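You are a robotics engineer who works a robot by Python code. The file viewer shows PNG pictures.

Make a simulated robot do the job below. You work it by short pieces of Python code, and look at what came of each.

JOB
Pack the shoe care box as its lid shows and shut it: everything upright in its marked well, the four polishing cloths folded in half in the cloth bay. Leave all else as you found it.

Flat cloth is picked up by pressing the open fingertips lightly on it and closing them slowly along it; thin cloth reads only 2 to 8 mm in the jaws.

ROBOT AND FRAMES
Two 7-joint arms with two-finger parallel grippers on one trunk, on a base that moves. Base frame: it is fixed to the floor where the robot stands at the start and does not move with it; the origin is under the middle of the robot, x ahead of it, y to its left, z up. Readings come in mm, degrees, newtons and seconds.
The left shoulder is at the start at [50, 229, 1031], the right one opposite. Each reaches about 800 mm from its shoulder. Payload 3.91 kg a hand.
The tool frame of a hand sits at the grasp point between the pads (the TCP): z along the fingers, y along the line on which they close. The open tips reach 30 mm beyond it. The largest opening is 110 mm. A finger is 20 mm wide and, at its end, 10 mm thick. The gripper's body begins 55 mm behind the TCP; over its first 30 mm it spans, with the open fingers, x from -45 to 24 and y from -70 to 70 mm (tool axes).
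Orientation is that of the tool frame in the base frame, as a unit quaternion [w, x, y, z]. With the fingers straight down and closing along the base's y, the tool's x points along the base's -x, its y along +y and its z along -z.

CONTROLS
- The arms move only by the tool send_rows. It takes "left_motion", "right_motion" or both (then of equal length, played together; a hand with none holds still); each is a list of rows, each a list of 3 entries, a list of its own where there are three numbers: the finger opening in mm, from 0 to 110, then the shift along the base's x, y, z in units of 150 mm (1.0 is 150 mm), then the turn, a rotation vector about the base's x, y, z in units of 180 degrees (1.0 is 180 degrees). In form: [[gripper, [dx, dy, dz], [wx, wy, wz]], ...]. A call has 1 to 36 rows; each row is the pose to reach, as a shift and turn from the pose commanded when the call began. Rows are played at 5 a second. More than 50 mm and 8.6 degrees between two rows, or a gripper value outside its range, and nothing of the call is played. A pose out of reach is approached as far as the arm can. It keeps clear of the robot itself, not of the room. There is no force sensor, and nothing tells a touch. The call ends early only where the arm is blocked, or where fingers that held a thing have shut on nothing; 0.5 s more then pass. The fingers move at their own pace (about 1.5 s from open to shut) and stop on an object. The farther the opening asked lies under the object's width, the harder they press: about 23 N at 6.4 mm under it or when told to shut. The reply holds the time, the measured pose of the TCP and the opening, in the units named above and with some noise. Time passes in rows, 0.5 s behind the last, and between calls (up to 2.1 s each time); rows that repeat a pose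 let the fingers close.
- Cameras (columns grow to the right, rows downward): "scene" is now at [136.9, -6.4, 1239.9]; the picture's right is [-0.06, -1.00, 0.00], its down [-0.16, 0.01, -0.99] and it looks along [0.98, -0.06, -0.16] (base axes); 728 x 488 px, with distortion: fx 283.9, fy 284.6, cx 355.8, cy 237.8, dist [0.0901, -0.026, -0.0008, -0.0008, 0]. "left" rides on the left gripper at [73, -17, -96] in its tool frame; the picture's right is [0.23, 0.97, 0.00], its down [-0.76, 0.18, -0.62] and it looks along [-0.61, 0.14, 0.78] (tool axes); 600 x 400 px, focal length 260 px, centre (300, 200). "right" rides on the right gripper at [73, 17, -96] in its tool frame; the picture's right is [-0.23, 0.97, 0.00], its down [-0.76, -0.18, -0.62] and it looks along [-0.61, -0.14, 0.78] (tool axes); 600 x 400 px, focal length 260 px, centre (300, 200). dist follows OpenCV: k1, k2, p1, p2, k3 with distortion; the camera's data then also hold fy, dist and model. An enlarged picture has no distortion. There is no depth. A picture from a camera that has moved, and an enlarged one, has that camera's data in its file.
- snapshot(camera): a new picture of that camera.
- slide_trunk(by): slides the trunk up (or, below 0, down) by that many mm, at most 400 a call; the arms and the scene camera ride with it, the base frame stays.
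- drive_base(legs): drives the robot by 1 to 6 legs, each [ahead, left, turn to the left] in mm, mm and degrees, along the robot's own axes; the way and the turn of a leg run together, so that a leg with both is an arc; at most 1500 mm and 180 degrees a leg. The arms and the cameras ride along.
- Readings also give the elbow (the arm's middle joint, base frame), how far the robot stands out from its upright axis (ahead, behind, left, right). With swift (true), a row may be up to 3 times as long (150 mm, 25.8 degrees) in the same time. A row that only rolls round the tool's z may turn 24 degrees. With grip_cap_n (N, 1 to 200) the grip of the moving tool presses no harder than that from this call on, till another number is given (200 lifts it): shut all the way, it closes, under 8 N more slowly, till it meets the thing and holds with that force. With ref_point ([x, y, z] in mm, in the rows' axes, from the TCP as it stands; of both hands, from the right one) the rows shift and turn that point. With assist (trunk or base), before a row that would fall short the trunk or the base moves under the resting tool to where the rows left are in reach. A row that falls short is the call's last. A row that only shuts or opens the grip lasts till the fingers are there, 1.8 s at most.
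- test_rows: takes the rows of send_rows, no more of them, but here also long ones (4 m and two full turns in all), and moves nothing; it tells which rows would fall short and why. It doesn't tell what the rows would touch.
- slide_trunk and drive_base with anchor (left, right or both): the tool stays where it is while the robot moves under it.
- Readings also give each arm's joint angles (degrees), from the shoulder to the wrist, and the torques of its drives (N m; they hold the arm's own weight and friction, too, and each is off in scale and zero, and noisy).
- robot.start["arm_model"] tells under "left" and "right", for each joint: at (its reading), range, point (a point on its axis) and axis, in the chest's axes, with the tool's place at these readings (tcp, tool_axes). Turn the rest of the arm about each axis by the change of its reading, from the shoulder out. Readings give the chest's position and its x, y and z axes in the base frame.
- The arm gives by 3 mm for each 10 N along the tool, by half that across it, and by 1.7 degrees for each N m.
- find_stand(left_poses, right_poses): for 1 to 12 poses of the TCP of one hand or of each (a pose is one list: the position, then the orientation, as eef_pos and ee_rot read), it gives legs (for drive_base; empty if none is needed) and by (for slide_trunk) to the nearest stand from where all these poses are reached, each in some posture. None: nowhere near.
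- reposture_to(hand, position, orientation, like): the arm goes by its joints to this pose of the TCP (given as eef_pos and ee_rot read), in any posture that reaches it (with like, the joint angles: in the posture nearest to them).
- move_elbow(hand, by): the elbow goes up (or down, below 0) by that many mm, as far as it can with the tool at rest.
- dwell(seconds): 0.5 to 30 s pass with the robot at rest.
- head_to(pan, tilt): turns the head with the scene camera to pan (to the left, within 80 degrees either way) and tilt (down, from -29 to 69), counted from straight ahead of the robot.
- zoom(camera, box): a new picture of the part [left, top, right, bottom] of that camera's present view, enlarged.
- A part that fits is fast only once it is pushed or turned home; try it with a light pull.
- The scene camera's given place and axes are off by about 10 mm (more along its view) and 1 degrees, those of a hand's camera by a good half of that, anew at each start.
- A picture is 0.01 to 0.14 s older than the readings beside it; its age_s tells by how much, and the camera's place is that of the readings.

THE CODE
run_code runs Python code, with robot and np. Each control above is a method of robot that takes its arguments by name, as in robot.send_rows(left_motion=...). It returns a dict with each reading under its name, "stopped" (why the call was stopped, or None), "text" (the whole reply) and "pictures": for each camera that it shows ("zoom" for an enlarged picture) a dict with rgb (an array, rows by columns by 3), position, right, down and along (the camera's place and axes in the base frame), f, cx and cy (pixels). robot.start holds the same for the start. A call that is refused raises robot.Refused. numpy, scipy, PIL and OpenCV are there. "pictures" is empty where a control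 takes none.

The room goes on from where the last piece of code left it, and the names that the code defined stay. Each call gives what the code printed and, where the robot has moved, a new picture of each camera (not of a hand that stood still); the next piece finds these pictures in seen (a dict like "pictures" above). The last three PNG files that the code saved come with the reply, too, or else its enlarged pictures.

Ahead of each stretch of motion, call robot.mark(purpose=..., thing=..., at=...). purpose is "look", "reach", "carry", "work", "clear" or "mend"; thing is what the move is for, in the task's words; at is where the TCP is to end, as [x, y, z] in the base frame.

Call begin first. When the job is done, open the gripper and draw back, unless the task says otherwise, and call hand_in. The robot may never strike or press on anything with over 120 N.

Request:
begin()

```text
The code runs in /workdir/runs/start0.
time: 0.0
left_eef_pos: [387.4, 160.0, 1245.8]
left_ee_rot: [-0.003, 0.003, 1.0, 0.002]
left_opening: 110.1
left_joint angles: [163.8, 15.1, -137.7, 66.4, 156.7, -110.1, 31.2]
left_joint torques: [8.77, 0.01, 2.19, -6.75, 0.06, 0.14, 0.04]
left_elbow: [148.8, 297.1, 1318.0]
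right_eef_pos: [308.2, -165.3, 1212.4]
right_ee_rot: [-0.002, -0.002, 1.0, 0.003]
right_opening: 110.1
right_joint angles: [162.3, 33.5, -114.6, 90.8, -31.5, 109.7, -125.6]
right_joint torques: [6.49, -1.59, 3.3, -4.14, 0.03, 0.01, -0.08]
right_elbow: [140.0, -385.1, 1283.9]
trunk travel left (down, up): [-251.0, 252.0]
robot x, y, heading: [-1.2, -3.7, 0.1]
stands out: [430.0, 300.0, 370.0, 460.0]
chest position: [0.1, -0.0, 1031.2]
chest axes: [[1.0, 0.0, 0.0], [0.0, 1.0, 0.0], [0.0, 0.0, 1.0]]
head pan, tilt: [-3.4, 9.4]
at 0 s; pictures: scene, right, left
```

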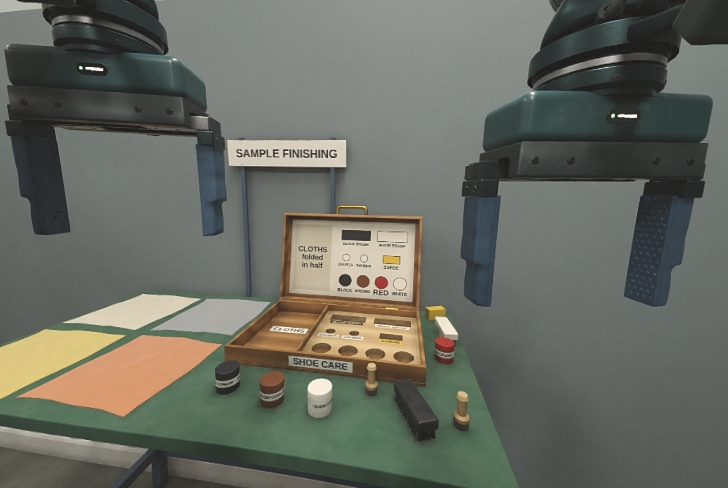

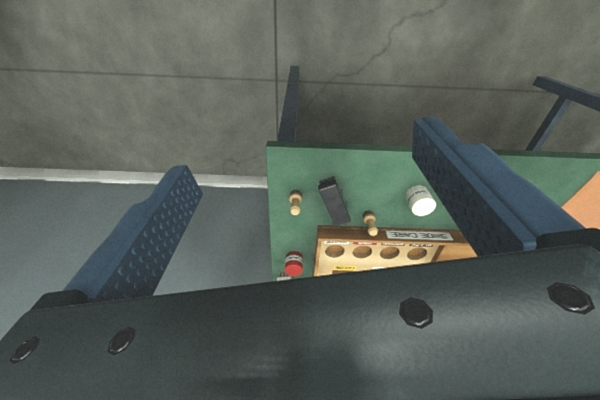

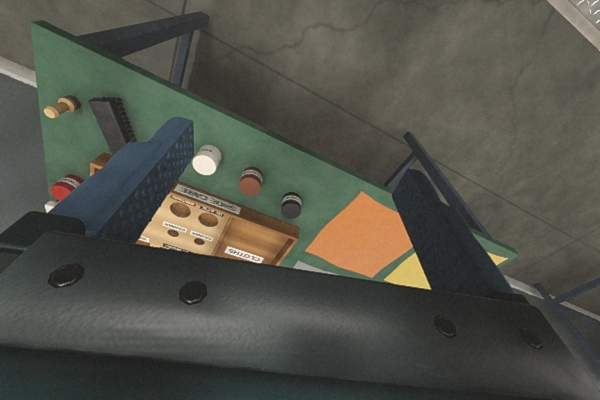

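```python
import json, numpy as np
print({k:(v if k not in ('pictures','arm_model','text') else '...') for k,v in robot.start.items()})
print(robot.start['arm_model'])
for k,v in robot.start['pictures'].items():
    print(k,{a:(b if a!='rgb' else b.shape) for a,b in v.items()})
r=robot.zoom(camera='scene',box=[270,195,440,315])
r=robot.zoom(camera='scene',box=[205,285,475,450])
r=robot.zoom(camera='scene',box=[0,270,290,460])
print({a:(b if a!='rgb' else b.shape) for a,b in r['pictures']['zoom'].items()})
```

```text
{'stopped': None, 'text': '...', 'time': 0.0, 'left_eef_pos': [387.4, 160.0, 1245.8], 'left_ee_rot': [-0.003, 0.003, 1.0, 0.002], 'left_opening': 110.1, 'left_joint angles': [163.8, 15.1, -137.7, 66.4, 156.7, -110.1, 31.2], 'left_joint torques': [8.77, 0.01, 2.19, -6.75, 0.06, 0.14, 0.04], 'left_elbow': [148.8, 297.1, 1318.0], 'right_eef_pos': [308.2, -165.3, 1212.4], 'right_ee_rot': [-0.002, -0.002, 1.0, 0.003], 'right_opening': 110.1, 'right_joint angles': [162.3, 33.5, -114.6, 90.8, -31.5, 109.7, -125.6], 'right_joint torques': [6.49, -1.59, 3.3, -4.14, 0.03, 0.01, -0.08], 'right_elbow': [140.0, -385.1, 1283.9], 'trunk travel left (down, up)': [-251.0, 252.0], 'robot x, y, heading': [-1.2, -3.7, 0.1], 'stands out': [430.0, 300.0, 370.0, 460.0], 'chest position': [0.1, -0.0, 1031.2], 'chest axes': [[1.0, 0.0, 0.0], [0.0, 1.0, 0.0], [0.0, 0.0, 1.0]], 'head pan, tilt': [-3.4, 9.4], 'pictures': '...', 'arm_model': '...'}
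{'left': {'at': [163.77, 15.11, -137.71, 66.42, 156.72, -110.08, 31.19], 'range': [[-66.0, 170.0], [-23.0, 147.0], [-147.0, 147.0], [2.0, 144.0], [-164.0, 164.0], [-115.0, 115.0], [-172.0, 172.0]], 'point': [[50.0, 164.6, 0.0], [50.0, 229.0, 0.0], [75.1, 253.2, 86.2], [148.8, 296.8, 286.6], [224.8, 259.6, 336.1], [388.8, 159.4, 404.6], [388.4, 159.6, 349.6]], 'axis': [[0.0, -1.0, 0.0], [-0.9602, 0.0, 0.2794], [-0.2698, -0.2606, -0.927], [0.5923, 0.7141, -0.3731], [-0.8038, 0.4912, -0.3357], [-0.5217, -0.8531, 0.0009], [0.0074, -0.0035, 1.0]], 'slides': [False, False, False, False, False, False, False], 'tcp': [387.4, 160.1, 214.6], 'tool_axes': [[-1.0, 0.0044, 0.0074], [0.0045, 1.0, 0.0034], [-0.0074, 0.0035, -1.0]]}, 'right': {'at': [162.25, 33.55, -114.59, 90.81, -31.51, 109.74, -125.6], 'range': [[-66.0, 170.0], [-23.0, 147.0], [-147.0, 147.0], [2.0, 144.0], [-164.0, 164.0], [-115.0, 115.0], [-172.0, 172.0]], 'point': [[50.0, -164.6, 0.0], [50.0, -229.0, 0.0], [73.6, -280.4, 73.8], [139.7, -385.2, 253.1], [197.4, -322.5, 301.8], [308.7, -166.3, 371.2], [308.6, -166.0, 316.2]], 'axis': [[0.0, -1.0, 0.0], [0.9524, 0.0, -0.3048], [0.254, -0.5526, 0.7938], [-0.7959, 0.3469, 0.4962], [0.5459, 0.7655, 0.3405], [-0.8153, 0.5789, 0.0056], [-0.0029, 0.0056, -1.0]], 'slides': [False, False, False, False, False, False, False], 'tcp': [308.2, -165.3, 181.2], 'tool_axes': [[-1.0, -0.0039, 0.0029], [-0.0039, 1.0, 0.0056], [-0.0029, 0.0056, -1.0]]}}
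scene {'position': array([ 136.9,   -6.4, 1239.9]), 'right': array([-0.0597, -0.9982,  0.    ]), 'down': array([-0.1639,  0.0098, -0.9864]), 'along': array([ 0.9847, -0.0589, -0.1642]), 'f': 283.9, 'cx': 355.8, 'cy': 237.8, 'fy': 284.6, 'dist': array([ 0.0901, -0.026 , -0.0008, -0.0008,  0.    ]), 'model': 'radial', 'age_s': 0.02, 'rgb': (488, 728, 3)}
right {'position': array([ 235.5, -149.5, 1309.3]), 'right': array([0.2218, 0.9751, 0.0054]), 'down': array([ 0.7647, -0.1774,  0.6195]), 'along': array([ 0.6051, -0.1333, -0.785 ]), 'f': 259.6, 'cx': 300.0, 'cy': 200.0, 'age_s': 0.038, 'rgb': (400, 600, 3)}
left {'position': array([ 315.2,  142.8, 1342.8]), 'right': array([-0.2243,  0.9745,  0.0057]), 'down': array([0.7669, 0.1729, 0.6181]), 'along': array([ 0.6013,  0.143 , -0.7861]), 'f': 259.6, 'cx': 300.0, 'cy': 200.0, 'age_s': 0.018, 'rgb': (400, 600, 3)}
{'position': array([ 136.9,   -6.4, 1239.9]), 'right': array([-0.0597, -0.9982,  0.    ]), 'down': array([-0.1639,  0.0098, -0.9864]), 'along': array([ 0.9847, -0.0589, -0.1642]), 'f': 756.3, 'cx': 887.5, 'cy': -80.4, 'age_s': 0.02, 'rgb': (485, 728, 3)}
at 0 s; pictures: 002_zoom.png, 003_zoom.png, 004_zoom.png
```

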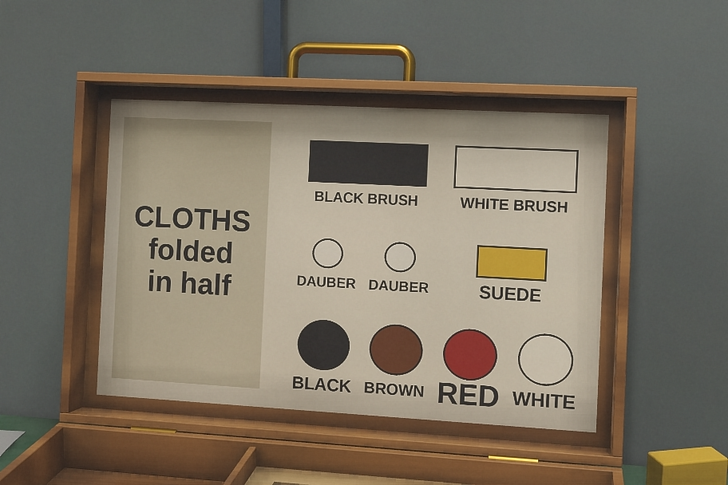

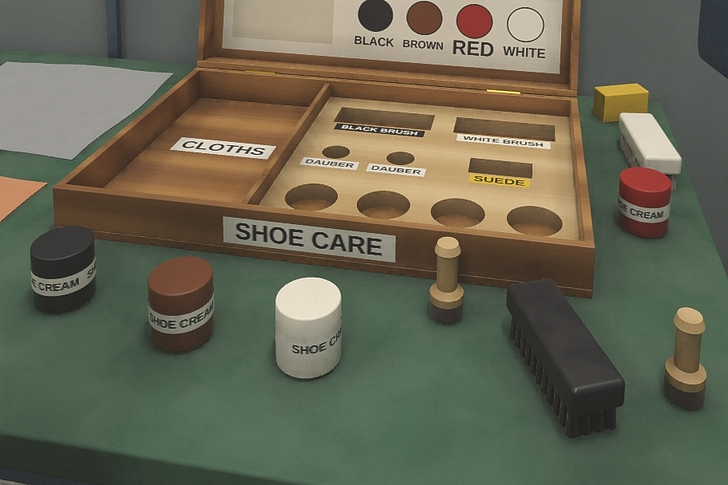

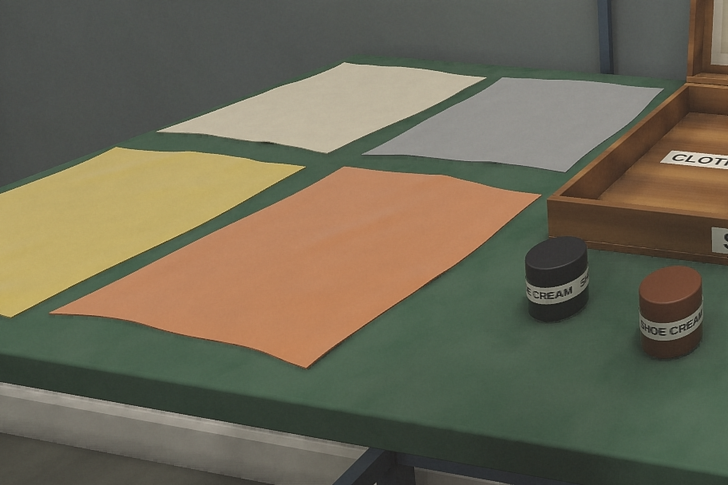

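```python
import cv2
from PIL import Image, ImageDraw
def ray(c,u,v):
    if c.get('dist') is not None and np.any(np.array(c.get('dist'))!=0):
        K=np.array([[c['f'],0,c['cx']],[0,c.get('fy',c['f']),c['cy']],[0,0,1.]])
        p=cv2.undistortPoints(np.array([[[u,v]]],float),K,np.array(c['dist'],float))[0,0]
    else:
        p=[(u-c['cx'])/c['f'],(v-c['cy'])/c.get('fy',c['f'])]
    d=p[0]*np.array(c['right'])+p[1]*np.array(c['down'])+np.array(c['along'])
    return np.array(c['position'],float),d/np.linalg.norm(d)
def onz(c,u,v,z):
    o,d=ray(c,u,v); return o+d*(z-o[2])/d[2]
def proj(c,P):
    q=np.array(P,float)-c['position']
    x,y,z=q@c['right'],q@c['down'],q@c['along']
    if c.get('dist') is not None and np.any(np.array(c.get('dist'))!=0):
        K=np.array([[c['f'],0,c['cx']],[0,c.get('fy',c['f']),c['cy']],[0,0,1.]])
        return cv2.projectPoints(np.array([[x,y,z]]),np.zeros(3),np.zeros(3),K,np.array(c['dist'],float))[0][0,0]
    return np.array([c['cx']+c['f']*x/z,c['cy']+c.get('fy',c['f'])*y/z])
def tri(obs):
    A=np.zeros((3,3));b=np.zeros(3);R=[]
    for c,u,v in obs:
        o,d=ray(c,u,v);M=np.eye(3)-np.outer(d,d);A+=M;b+=M@o;R.append((o,M))
    P=np.linalg.solve(A,b)
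    return P,[round(float(np.linalg.norm(M@(P-o))),1) for o,M in R]
np.set_printoptions(precision=1,suppress=True)
S0=robot.start['pictures']
zs=robot.zoom(camera='scene',box=[205,285,475,450])['pictures']['zoom']
zr=robot.zoom(camera='right',box=[255,135,495,295])['pictures']['zoom']
zl=robot.zoom(camera='left',box=[20,60,340,280])['pictures']['zoom']
```

```text
at 0 s; pictures: 005_zoom.png, 006_zoom.png, 007_zoom.png
```

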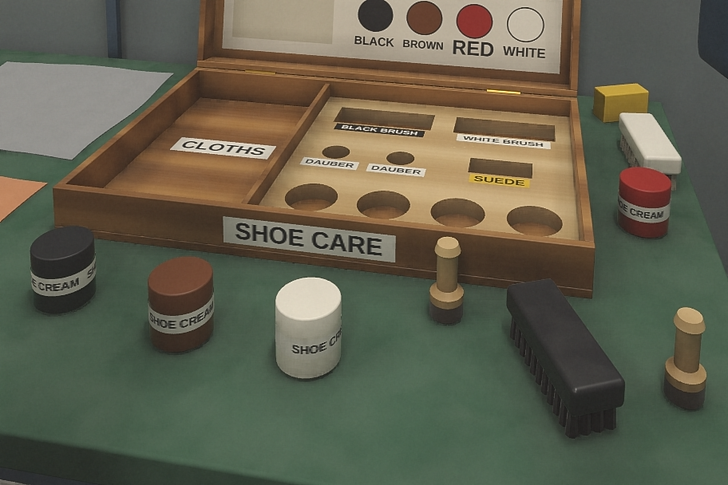

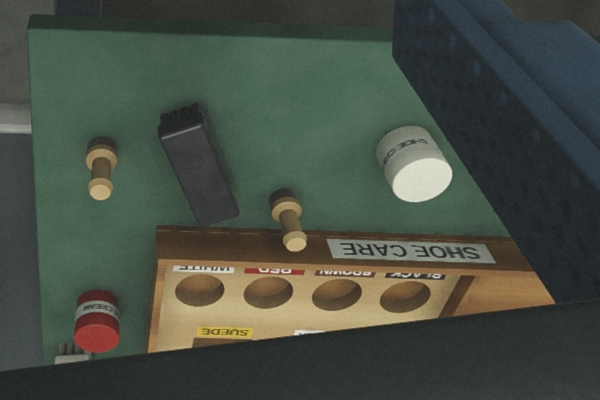

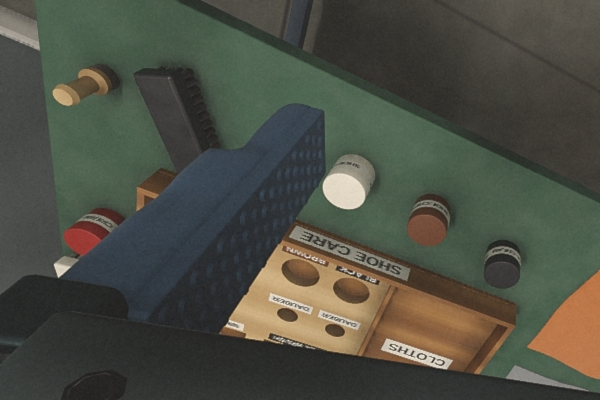

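```python
print('white top',tri([(zs,308,297),(zr,421,179),(zl,344,190)]))
print('brown top',tri([(zs,180,274),(zl,427,228)]))
print('black top',tri([(zs,62,242),(zl,503,271)]))
print('red top',tri([(zs,646,179),(zr,97,335),(zl,85,238)]))
print('d1 top',tri([(zs,447,242),(zr,294,241)]))
print('d2 top',tri([(zs,689,315),(zr,100,190),(zl,65,95)]))
print('well black',tri([(zs,311,197),(zr,405,296),(zl,351,290)]))
print('well brown',tri([(zs,383,204),(zr,336,294),(zl,300,273)]))
print('well red',tri([(zs,457,212),(zr,268,292)]))
print('well white',tri([(zs,534,220),(zr,199,290)]))
print('dw1',tri([(zs,336,152),(zl,335,330)]))
print('dw2',tri([(zs,400,158),(zl,286,314)]))
print('box FR top',tri([(zs,595,246),(zr,156,258),(zl,136,187)]))
print('box FR bot',tri([(zs,592,297),(zr,157,227),(zl,161,168)]))
print('box FL top',tri([(zs,53,187),(zl,516,325)]))
print('box FL bot',tri([(zs,55,231),(zl,516,305)]))
s,r_,l=S0['scene'],S0['right'],S0['left']
print('table corner',tri([(r_,267,146),(l,31,24)]))
print('orange',tri([(s,124,416),(l,361,191)]),tri([(s,221,344),(l,305,251)]))
```

```text
white top (array([613.6,  24.2, 898.4]), [8.9, 9.6, 5.0])
brown top (array([638.9, 116.4, 896.1]), [4.3, 4.3])
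black top (array([687.2, 214.7, 891.9]), [3.4, 3.4])
red top (array([ 753.1, -270.5,  895.4]), [18.7, 16.1, 8.7])
d1 top (array([717. , -75.1, 859.4]), [0.7, 0.7])
d2 top (array([ 563.9, -223.9,  906.8]), [14.4, 11.0, 7.1])
well black (array([786.6,  28.9, 873.8]), [14.1, 13.8, 7.0])
well brown (array([772. , -36.2, 872.2]), [14.6, 13.0, 7.3])
well red (array([ 857.3, -100.8,  801.1]), [2.0, 2.0])
well white (array([ 847.3, -178.9,  793.3]), [0.5, 0.5])
dw1 (array([851.8,  11.3, 878.1]), [9.5, 9.5])
dw2 (array([825.1, -49.9, 884.8]), [10.2, 10.2])
box FR top (array([ 666.6, -196.6,  890.4]), [15.9, 11.9, 7.6])
box FR bot (array([ 665.3, -194.1,  849.5]), [14.8, 12.4, 7.7])
box FL top (array([783.2, 255.4, 884.8]), [6.0, 6.0])
box FL bot (array([784.7, 256.5, 842.9]), [6.7, 6.7])
table corner (array([ 444.7, -260. ,  848.1]), [1.4, 1.4])
orange (array([638.1, 372.8, 841. ]), [3.0, 3.0]) (array([865.7, 294.9, 846. ]), [8.9, 8.9])
at 0 s; pictures: none, as the robot has not moved
```

```python
Z=847
for n,(u,v) in dict(o1=(124,416),o2=(221,344),o3=(143,335),o4=(19,396),g1=(233,336),g2=(271,301),g3=(207,299),g4=(151,329),c1=(138,329),c2=(200,298),c3=(143,293),c4=(62,323),y1=(127,335),y2=(46,329),tabBR=(450,308),tabFR=(519,487)).items():
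    print(n,onz(s,u,v,Z))
robot.mark(purpose='look',thing='cloths and shoe care box',at=[387.4,160,1245.8])
r=robot.head_to(pan=22,tilt=32)
print(r['text'])
```

```text
o1 [628.4 369.2 847. ]
o2 [853.4 298.4 847. ]
o3 [923.2 525.6 847. ]
o4 [699.6 602.1 847. ]
g1 [892.  282.9 847. ]
g2 [1134.  239.  847.]
g3 [1174.8  473.1  847. ]
g4 [956.8 526.1 847. ]
c1 [960.7 562.  847. ]
c2 [1187.4  502.5  847. ]
c3 [1262.2  738.7  847. ]
c4 [1022.7  804.5  847. ]
y1 [927.9 567.9 847. ]
y2 [986.9 813.9 847. ]
tabBR [1035.8 -379.   847. ]
tabFR [ 464.8 -244.1  847. ]
time: 1.3
left_eef_pos: [387.4, 160.0, 1245.8]
left_ee_rot: [-0.003, 0.003, 1.0, 0.002]
left_opening: 110.1
left_joint angles: [163.8, 15.1, -137.7, 66.4, 156.7, -110.1, 31.2]
left_joint torques: [9.03, -0.22, 2.0, -7.02, 0.08, 0.18, -0.01]
left_elbow: [148.8, 297.1, 1318.0]
right_eef_pos: [308.2, -165.3, 1212.4]
right_ee_rot: [-0.002, -0.002, 1.0, 0.003]
right_opening: 110.1
right_joint angles: [162.3, 33.5, -114.6, 90.8, -31.5, 109.7, -125.6]
right_joint torques: [6.61, -1.7, 3.04, -4.1, 0.03, 0.0, -0.03]
right_elbow: [140.0, -385.1, 1283.9]
trunk travel left (down, up): [-251.0, 252.0]
robot x, y, heading: [-1.2, -3.7, 0.1]
stands out: [430.0, 300.0, 370.0, 460.0]
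chest position: [0.1, -0.0, 1031.2]
chest axes: [[1.0, 0.0, 0.0], [0.0, 1.0, 0.0], [0.0, 0.0, 1.0]]
head pan, tilt: [22.0, 32.0]
at 1 s; pictures: scene
```

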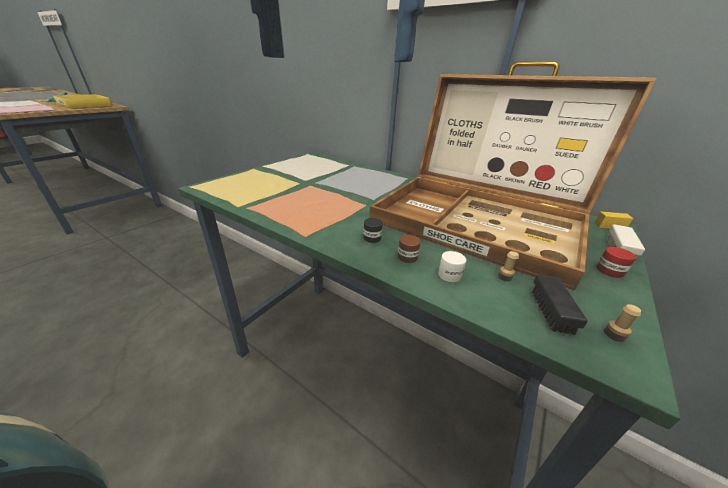

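```python
S1=seen['scene']; print({a:b for a,b in S1.items() if a!='rgb'})
z1a=robot.zoom(camera='scene',box=[170,130,420,260])['pictures']['zoom']
z1b=robot.zoom(camera='scene',box=[350,160,670,360])['pictures']['zoom']
z1c=robot.zoom(camera='scene',box=[400,45,680,225])['pictures']['zoom']
```

```text
{'position': array([ 124.2,   38.4, 1197.9]), 'right': array([ 0.4, -0.9,  0. ]), 'down': array([-0.5, -0.2, -0.8]), 'along': array([ 0.8,  0.3, -0.5]), 'f': 283.9, 'cx': 355.8, 'cy': 237.8, 'fy': 284.6, 'dist': array([ 0.1, -0. , -0. , -0. ,  0. ]), 'model': 'radial', 'age_s': 0.052}
at 1 s; pictures: 010_zoom.png, 011_zoom.png, 012_zoom.png
```

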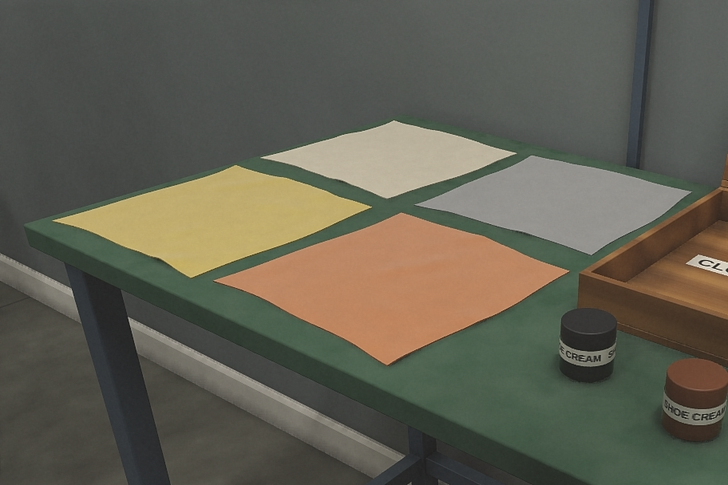

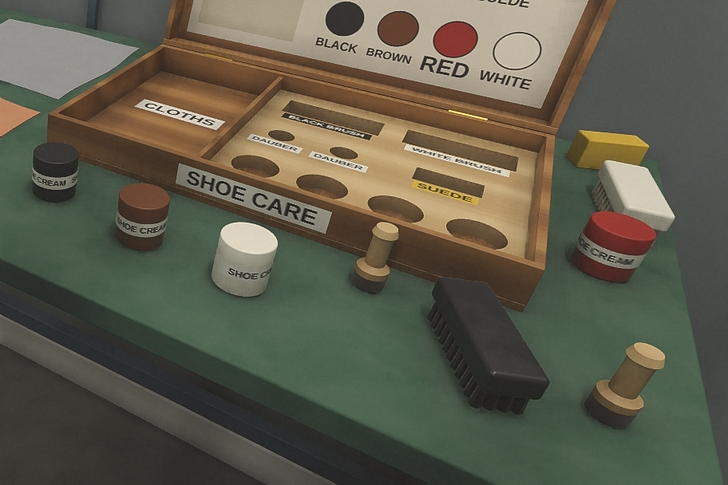

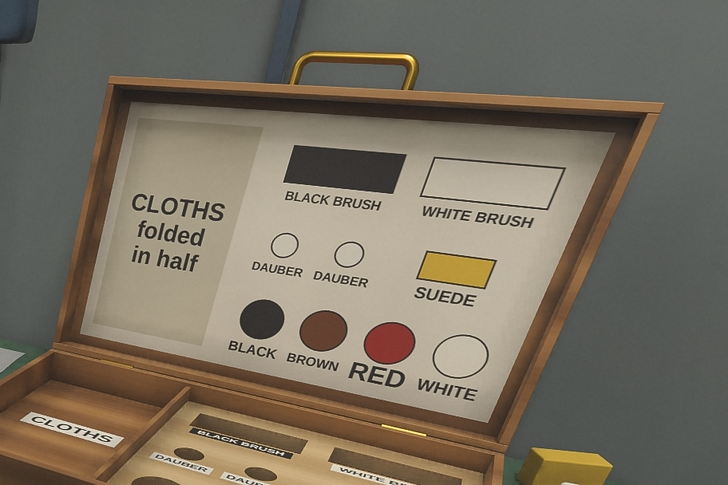

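```python
from scipy.optimize import least_squares
from scipy.spatial.transform import Rotation as Rot
np.set_printoptions(precision=2,suppress=True,linewidth=160)
CAL={'scene':np.zeros(6),'left':np.zeros(6),'right':np.zeros(6)}
def cc(c,name,cal=None):
    e=(cal or CAL)[name]
    R=np.array([c['right'],c['down'],c['along']]).T
    U,_,Vt=np.linalg.svd(R);R=U@Vt
    R2=R@Rot.from_rotvec(np.radians(e[3:])).as_matrix()
    d=dict(c); d['position']=np.array(c['position'])+R@e[:3]; d['right'],d['down'],d['along']=R2.T
    return d
OBS={} # name -> list of (camname, cam, u, v)
def add(n,*o):
    OBS.setdefault(n,[]).extend(o)
SC='scene'
add('jw',(SC,zs,308,297),(SC,z1b,249,240),('right',zr,421,179),('left',zl,344,190))
add('jbr',(SC,zs,180,274),(SC,z1b,144,196),('left',zl,427,228))
add('jbk',(SC,zs,62,242),(SC,z1b,56,153),('left',zl,503,271))
add('jr',(SC,zs,646,179),(SC,z1b,623,228),('right',zr,97,335),('left',zl,85,238))
add('d1',(SC,zs,447,242),(SC,z1b,386,229),('right',zr,294,242))
add('d2',(SC,zs,689,315),(SC,z1b,648,353),('right',zr,100,191),('left',zl,64,95))
add('wbk',(SC,zs,311,197),(SC,z1b,255,166),('right',zr,405,296),('left',zl,351,290))
add('wbr',(SC,zs,383,204),(SC,z1b,322,187),('right',zr,336,294),('left',zl,300,273))
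add('wr',(SC,zs,457,212),(SC,z1b,395,209),('right',zr,268,292))
add('ww',(SC,zs,534,220),(SC,z1b,477,234),('right',zr,199,290))
add('wd1',(SC,zs,336,152),(SC,z1b,281,135),('left',zl,335,330))
add('wd2',(SC,zs,400,158),(SC,z1b,343,153),('left',zl,286,314))
add('bFRt',(SC,zs,595,246),(SC,z1b,546,269),('right',zr,156,258),('left',zl,136,187))
add('bFRb',(SC,zs,592,297),(SC,z1b,523,311),('right',zr,157,227),('left',zl,161,168))
add('bFLt',(SC,zs,53,187),(SC,z1b,48,114),(SC,z1a,579,275),('left',zl,516,325))
add('bFLb',(SC,zs,55,231),(SC,z1a,577,314),('left',zl,516,305))
add('bBRt',(SC,zs,578,97),(SC,z1b,555,136))
add('bBLt',(SC,zs,197,68),(SC,z1b,163,44))
add('tFR',('right',r_,267,146),('left',l,31,24),(SC,S1,679,419))
add('tFL',('left',l,518,253),(SC,z1a,24,224))
add('o1',(SC,s,124,416),('left',l,361,191),(SC,z1a,388,365))
add('o2',(SC,s,221,344),('left',l,305,251),(SC,z1a,570,270))
add('o3',(SC,s,143,335),('left',l,372,278),(SC,z1a,402,212))
add('o4',(SC,s,19,396),(SC,z1a,214,281))
grp={'j':['jw','jbr','jbk','jr'],'d':['d1','d2'],'w':['wbk','wbr','wr','ww','wd1','wd2'],'bt':['bFRt','bFLt','bBRt','bBLt'],'t':['bFRb','bFLb','tFR','tFL','o1','o2','o3','o4']}
def bundle(extra=None,verbose=True):
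    names=list(OBS)
    P0=[]
    for n in names:
        o=OBS[n]
        P0.append(PT[n] if n in PT else onz(o[0][1],o[0][2],o[0][3],870))
    x0=np.r_[CAL['scene'],CAL['left'],CAL['right'],np.ravel(P0)]
    def f(x,ret=False):
        cal={'scene':x[:6],'left':x[6:12],'right':x[12:18]};P=dict(zip(names,x[18:].reshape(-1,3)))
        res=[];cache={};det={}
        for n in names:
            for cn,c,u,v in OBS[n]:
                if id(c) not in cache: cache[id(c)]=cc(c,cn,cal)
                e=proj(cache[id(c)],P[n])-[u,v]
                sg=1.0+c['f']/500
                res+=list(e/sg); det.setdefault(n,[]).append(np.round(e,1).tolist())
        for g in grp.values():
            g=[n for n in g if n in P]
            zz=np.array([P[n][2] for n in g]); res+=list((zz-zz.mean())/0.7)
        res+=list(x[:3]/np.array([7,7,12]))+list(x[3:6]/0.8)+list(x[6:9]/4)+list(x[9:12]/.5)+list(x[12:15]/4)+list(x[15:18]/.5)
        if extra: res+=extra(P)
        if ret: return cal,P,det
        return np.array(res)
    so=least_squares(f,x0,loss='soft_l1')
    cal,P,det=f(so.x,True)
    CAL.update(cal);PT.update(P)
    if verbose:
        print(cal,so.cost)
        for n in names: print(n,P[n],det[n])
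PT={}
def ex(P):
    a=P['bFLt']-P['bFRt'];b=P['bBRt']-P['bFRt']
    return list((P['bFRt']-P['bFRb'])[:2]/1)+list((P['bFLt']-P['bFLb'])[:2]/1)+[a@b/np.linalg.norm(a)/1.5]+list((P['bBLt']-P['bBRt']-a)[:2]/1.5)
bundle(ex)
```

```text
{'scene': array([ -0.03, -16.33, -22.39,   0.71,   1.45,  -0.7 ]), 'left': array([-2.25,  0.66, -3.29, -0.04, -0.44, -0.56]), 'right': array([ 0.44, -0.2 ,  5.82,  0.27, -0.21, -0.75])} 14.632980135135075
jw [606.69  14.93 909.18] [[-0.2, -0.2], [-0.6, -2.6], [-0.8, -0.5], [-0.2, -0.7]]
jbr [636.61 106.34 909.23] [[-0.1, 0.3], [-0.3, -0.4], [-0.5, 0.1]]
jbk [680.24 202.35 909.27] [[-0.4, 0.8], [-0.7, 0.2], [-1.2, 0.8]]
jr [ 745.53 -277.74  909.27] [[-0.4, 2.5], [0.5, 0.4], [0.7, -0.4], [-0.6, 2.1]]
d1 [645.98 -86.17 920.29] [[0.4, 1.0], [0.6, -0.5], [0.9, 0.5]]
d2 [ 557.47 -231.26  920.35] [[0.3, 0.9], [0.4, -0.1], [0.6, 0.0], [0.0, 0.6]]
wbk [775.44  18.95 887.42] [[-0.2, -0.8], [-0.6, -0.1], [-1.1, -0.7], [0.3, 0.0]]
wbr [759.63 -45.35 887.36] [[0.2, -0.4], [-0.3, -0.9], [-0.3, -0.2], [0.1, -0.5]]
wr [ 742.89 -108.99  887.38] [[0.2, -0.3], [-0.1, -0.2], [0.0, -0.4]]
ww [ 726.51 -173.41  887.38] [[0.5, -0.1], [-0.0, -0.2], [0.3, -0.2]]
wd1 [859.67  -2.87 887.39] [[-0.4, -0.5], [-0.0, 0.6], [-0.3, 0.0]]
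wd2 [842.41 -66.98 887.43] [[0.4, 0.1], [0.6, 0.4], [0.9, 0.2]]
bFRt [ 658.2  -203.43  904.97] [[0.5, 0.9], [-0.6, 1.5], [1.2, 1.4], [0.7, 0.1]]
bFRb [ 658.21 -203.06  863.15] [[0.2, -0.7], [-0.3, 0.7], [-1.6, -0.4], [-0.5, 0.6]]
bFLt [772.05 240.79 904.68] [[0.1, 0.1], [-0.1, -0.1], [-0.1, -2.0], [-0.3, 0.2]]
bFLb [772.19 240.86 863.27] [[0.6, 0.1], [-0.4, 0.2], [0.1, -1.2]]
bBRt [ 941.46 -276.09  904.82] [[-0.6, 0.4], [0.6, 0.1]]
bBLt [1055.24  168.    904.76] [[0.1, -1.3], [-0.6, 0.2]]
tFR [ 439.99 -259.51  863.11] [[-0.1, 0.9], [0.4, -2.3], [0.1, -0.9]]
tFL [727.85 861.43 863.19] [[0.4, 0.2], [0.5, 0.7]]
o1 [625.88 354.18 863.17] [[0.6, -0.1], [0.2, -0.3], [-0.8, -0.2]]
o2 [858.86 278.89 863.2 ] [[1.2, -0.2], [0.1, 0.1], [-1.3, 0.5]]
o3 [931.15 508.97 863.17] [[-0.1, -0.5], [-0.1, -0.2], [-0.1, 0.2]]
o4 [697.81 583.71 863.17] [[-0.5, 0.2], [1.1, -0.5]]
at 1 s; pictures: none, as the robot has not moved
```

```python
TH=np.radians(-14.4); TO=np.array([440.,-259.5,0])
RT=Rot.from_euler('z',TH).as_matrix()
def T2B(p): return TO+RT@np.array(p,float)
def B2T(p): return RT.T@(np.array(p,float)-TO)
for n in PT: print(n,B2T(PT[n]))
RD=np.diag([-1.,1,-1])
def Rt(yaw=0,pitch=0,roll=0):
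    # tool orientation: down, yawed against table frame; pitch>0 leans fingers forward (tool -x); roll about tool x
    return RT@Rot.from_euler('z',yaw,degrees=True).as_matrix()@Rot.from_euler('y',-pitch,degrees=True).as_matrix()@Rot.from_euler('x',roll,degrees=True).as_matrix()@RD
def q_of(R):
    q=Rot.from_matrix(R).as_quat(); return [q[3],q[0],q[1],q[2]]
def R_of(q): return Rot.from_quat([q[1],q[2],q[3],q[0]]).as_matrix()
def pose(p,R): return [float(a) for a in list(T2B(p))+q_of(R)]
for u in (400,450,500,550,600,650):
    try:
        r=robot.find_stand(left_poses=[pose([u,800,893],Rt())],right_poses=[pose([u,350,893],Rt())]); print(u,r['text'])
    except Exception as e: print(u,e)
c=cc(z1b,'scene')
for n,(u,v,z) in dict(suedeA=(577,131,893),suedeB=(639,137,893),suedeC=(649,147,893),wbr1=(599,162,900),wbr2=(645,166,900),wbr3=(676,217,900),wbr4=(630,216,900),bb1=(437,278,900),bb2=(489,283,900),bb3=(549,378,900),bb4=(492,375,900)).items(): print(n,B2T(onz(c,u,v,z)))
z=robot.zoom(camera='scene',box=[150,170,700,488])
```

```text
jw [ 93.21 307.26 909.18]
jbr [ 99.46 403.24 909.23]
jbk [117.84 507.09 909.27]
jr [300.46  58.32 909.27]
d1 [156.41 219.11 920.29]
d2 [106.76  56.56 920.35]
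wbk [255.65 353.12 887.42]
wbr [256.33 286.91 887.36]
wr [255.94 221.11 887.38]
ww [256.1  154.64 887.38]
wd1 [342.67 352.94 887.39]
wd2 [341.89 286.54 887.43]
bFRt [197.4  108.57 904.97]
bFRb [197.32 108.93 863.15]
bFLt [197.2  567.15 904.68]
bFLb [197.32 567.25 863.27]
bBRt [489.83 108.64 904.82]
bBLt [489.59 567.08 904.76]
tFR [ -0.01  -0.01 863.11]
tFL [   0.04 1157.3   863.19]
o1 [ 27.42 640.63 863.17]
o2 [271.81 625.64 863.2 ]
o3 [284.61 866.47 863.17]
o4 [ 40.01 880.83 863.17]
400 legs: [[450.0, 300.0, 0.0], [0.0, 0.0, -15.0]]
by: 0.0
450 legs: [[450.0, 225.0, 0.0], [0.0, 0.0, -15.0]]
by: 100.0
500 legs: [[450.0, 225.0, 0.0], [0.0, 0.0, -15.0]]
by: 100.0
550 legs: None
by: None
600 legs: None
by: None
650 legs: None
by: None
suedeA [553.85  85.63 893.  ]
suedeB [579.68  28.7  893.  ]
suedeC [555.15  21.19 893.  ]
wbr1 [458.84  69.36 900.  ]
wbr2 [478.    31.33 900.  ]
wbr3 [373.41  14.76 900.  ]
wbr4 [349.52  48.42 900.  ]
bb1 [143.16 174.97 900.  ]
bb2 [160.83 141.73 900.  ]
bb3 [ 71.36 100.82 900.  ]
bb4 [ 51.95 131.   900.  ]
at 1 s; pictures: scene, 019_zoom.png
```

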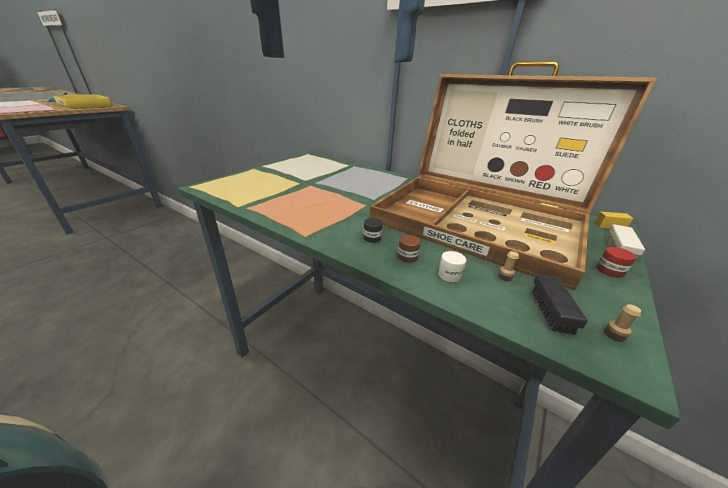

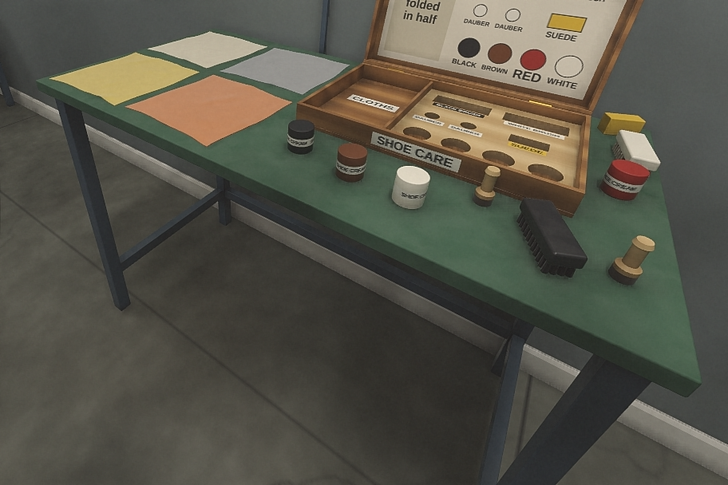

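```python
def fs(L=None,R=None):
    kw={}
    if L: kw['left_poses']=L
    if R: kw['right_poses']=R
    r=robot.find_stand(**kw); 
    if r.get('legs'):
        lg=r['legs']; return lg,r['by'],B2T([lg[0][0],lg[0][1],0])
    return r['text']
for p in ([-900,1500,900],[-600,1900,900],[-900,2200,900],[560,50,900],[560,400,900],[560,800,900],[560,1000,900],[650,800,900],[700,500,1000]):
    print(p,fs(L=[pose(p,Rt())]),fs(R=[pose(p,Rt())]))
robot.mark(purpose='look',thing='room between my base and the table',at=[387.4,160,1245.8])
r=robot.head_to(pan=0,tilt=69)
```

```text
[-900, 1500, 900] ([[0.0, 750.0, 0.0]], 0.0, array([-677.23,  868.36,    0.  ])) ([[225.0, 1200.0, 0.0], [0.0, 0.0, -30.0]], 100.0, array([-571.21, 1360.18,    0.  ]))
[-600, 1900, 900] ([[150.0, 1050.0, 0.0]], 0.0, array([-606.55, 1196.24,    0.  ])) ([[225.0, 1200.0, 0.0], [0.0, 0.0, 90.0]], 0.0, array([-571.21, 1360.18,    0.  ]))
[-900, 2200, 900] legs: None
by: None legs: None
by: None
[560, 50, 900] ([[525.0, -600.0, 0.0]], 0.0, array([ 167.01, -308.66,    0.  ])) ([[450.0, -600.0, 0.0], [0.0, 0.0, 60.0]], 0.0, array([  94.36, -327.32,    0.  ]))
[560, 400, 900] ([[375.0, 150.0, 0.0], [0.0, 0.0, -90.0]], -100.0, array([-164.8 ,  380.47,    0.  ])) ([[375.0, 225.0, 0.0], [0.0, 0.0, 60.0]], -100.0, array([-183.45,  453.11,    0.  ]))
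[560, 800, 900] ([[450.0, 450.0, 0.0], [0.0, 0.0, -90.0]], -100.0, array([-166.76,  689.7 ,    0.  ])) ([[450.0, 450.0, 0.0], [0.0, 0.0, 60.0]], -100.0, array([-166.76,  689.7 ,    0.  ]))
[560, 1000, 900] ([[450.0, 600.0, 0.0], [0.0, 0.0, -60.0]], 0.0, array([-204.06,  834.98,    0.  ])) ([[1050.0, 1125.0, 0.0]], 0.0, array([ 246.52, 1492.7 ,    0.  ]))
[650, 800, 900] legs: None
by: None ([[1125.0, 1125.0, 0.0]], 0.0, array([ 319.17, 1511.36,    0.  ]))
[700, 500, 1000] legs: None
by: None legs: None
by: None
at 3 s; pictures: scene
```

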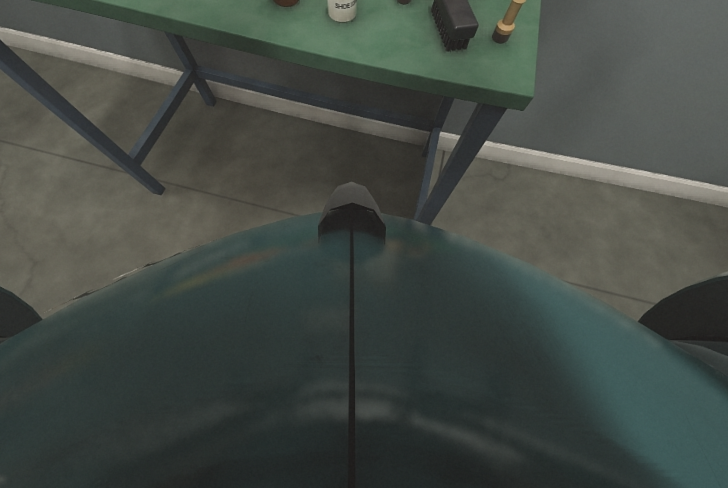

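```python
S2=seen['scene']
import time
t0=time.time();out=set()
for v in range(250,950,50):
  for u in (440,480,510,535):
    r=robot.find_stand(left_poses=[pose([u,v+229,893],Rt())],right_poses=[pose([u,v-229,893],Rt())])
    if r.get('legs'):
        lg=r['legs'];p=B2T([lg[0][0]-1.2,lg[0][1]-3.7,0]); out.add((round(p[0]),round(p[1]),lg[-1][2],r['by'],u))
  if time.time()-t0>100: break
for o in sorted(out): print(o)
print(time.time()-t0, r['time'] if 'time' in r else None)
c=cc(S2,'scene')
for n,(u,v,z) in dict(legFL=(160,193,0),legBL=(212,104,0),legFRtop=(490,107,835),legFRlow=(424,222,300)).items(): print(n,B2T(onz(c,u,v,z)))
```

```text
(-146, 304, -15.0, 0.0, 440)
(-130, 541, -15.0, 0.0, 440)
(-130, 541, -15.0, 0.0, 480)
(-113, 777, -15.0, 100.0, 440)
(-113, 777, -15.0, 100.0, 480)
(-113, 777, -15.0, 100.0, 510)
(-111, 468, -15.0, 100.0, 440)
(-111, 468, -15.0, 100.0, 480)
(-111, 468, -15.0, 100.0, 510)
6.984985113143921 None
legFL [  49.53 1152.63    0.  ]
legBL [ 595.37 1156.62    0.  ]
legFRtop [  0.43  46.85 835.  ]
legFRlow [ 67.69  22.29 300.  ]
at 3 s; pictures: scene
```

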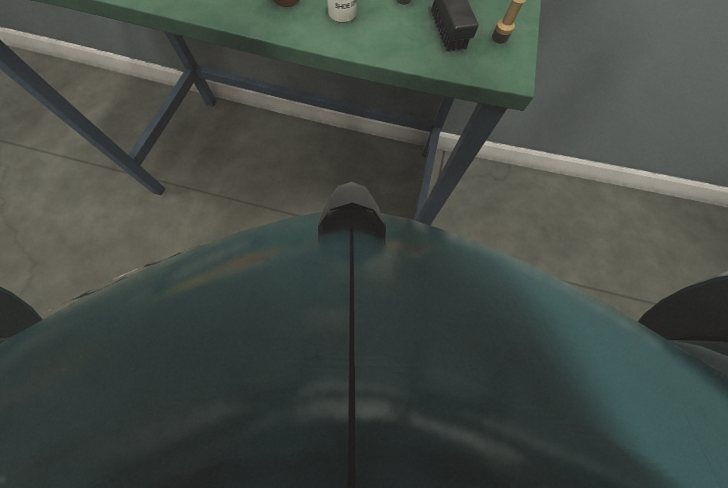

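```python
ST={}
def upd(r):
    for k,v in r.items():
        if k not in('pictures','text') and v is not None: ST[k]=v
    return r
def leg_to(u,v,head):
    x,y,h=ST['robot x, y, heading']
    cp=ST['chest position']; ax=ST['chest axes'][0]
    P=T2B([u,v,0]); d=Rot.from_euler('z',-h,degrees=True).apply([P[0]-x,P[1]-y,0])[:2]
    t=np.radians(np.degrees(TH)+head-h)
    V=np.eye(2) if abs(t)<1e-4 else np.array([[np.sin(t),-(1-np.cos(t))],[1-np.cos(t),np.sin(t)]])/t
    a=np.linalg.solve(V,d); return [float(a[0]),float(a[1]),float(np.degrees(t))]
upd(r if 'time' in r else robot.start)
lg=leg_to(-165,345,0);print(lg)
robot.mark(purpose='reach',thing='stand in front of the shoe care box',at=[float(a) for a in T2B([143,180,1312])])
upd(robot.head_to(pan=-5,tilt=45))
upd(robot.slide_trunk(by=100))
r=upd(robot.drive_base(legs=[lg]))
print(r['text'])
```

```text
[350.40000509459765, 164.60765016654656, -14.500000000000002]
time: 8.6
left_eef_pos: [781.9, 174.7, 1345.9]
left_ee_rot: [-0.003, 0.13, 0.992, 0.002]
left_opening: 110.1
left_joint angles: [163.8, 15.1, -137.7, 66.5, 156.7, -110.0, 31.2]
left_joint torques: [9.04, 0.04, 2.22, -7.21, 0.03, 0.17, -0.04]
left_elbow: [585.1, 367.1, 1418.1]
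right_eef_pos: [623.1, -120.2, 1312.3]
right_ee_rot: [-0.002, 0.125, 0.992, 0.003]
right_opening: 110.1
right_joint angles: [162.2, 33.6, -114.5, 90.9, -31.6, 109.7, -125.5]
right_joint torques: [6.53, -1.4, 3.05, -4.07, 0.05, 0.05, -0.09]
right_elbow: [404.9, -291.0, 1384.0]
trunk travel left (down, up): [-351.0, 152.0]
robot x, y, heading: [367.0, 120.6, -14.4]
stands out: [430.0, 300.0, 370.0, 460.0]
chest position: [366.5, 117.3, 1131.4]
chest axes: [[0.9677, -0.2522, -0.0002], [0.2522, 0.9677, -0.0001], [0.0002, 0.0, 1.0]]
head pan, tilt: [-5.0, 45.0]
at 9 s; pictures: scene, right, left
```

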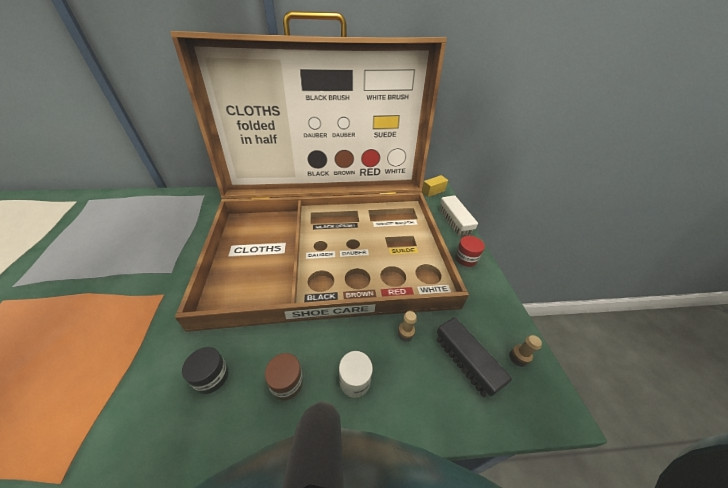

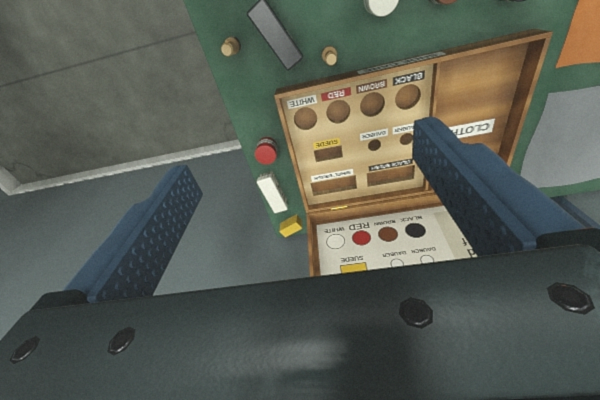

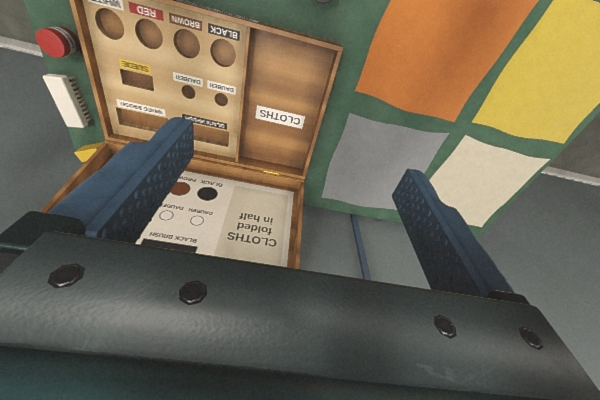

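```python
S3=dict(seen)
def Z(cam,box): return robot.zoom(camera=cam,box=box)['pictures']['zoom']
z3s=Z('scene',[280,165,500,325])
z3r=Z('right',[240,60,480,240])
z3l=Z('left',[25,0,280,170])
```

```text
at 9 s; pictures: 102_zoom.png, 103_zoom.png, 104_zoom.png
```

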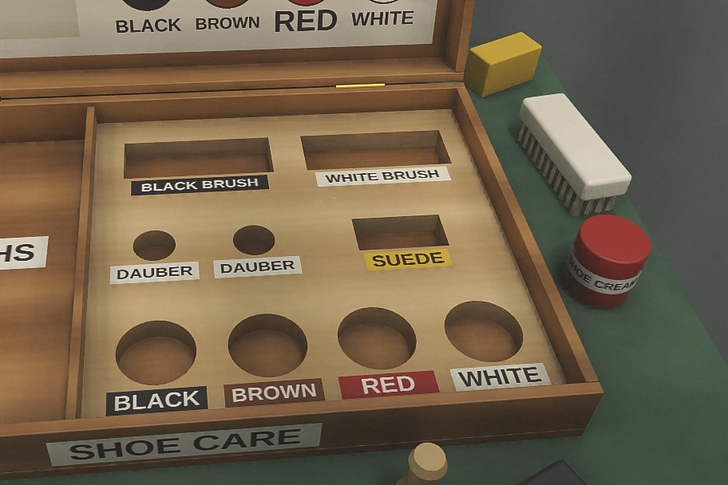

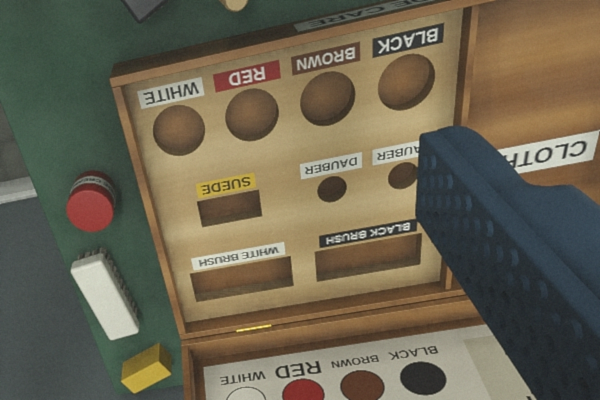

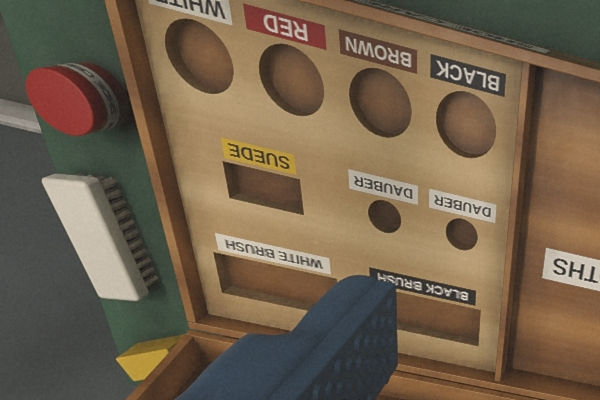

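```python
z3s2=Z('scene',[320,285,560,425])
z3s3=Z('scene',[150,180,400,410])
z3r2=Z('right',[200,0,410,130])
```

```text
at 9 s; pictures: 105_zoom.png, 106_zoom.png, 107_zoom.png
```

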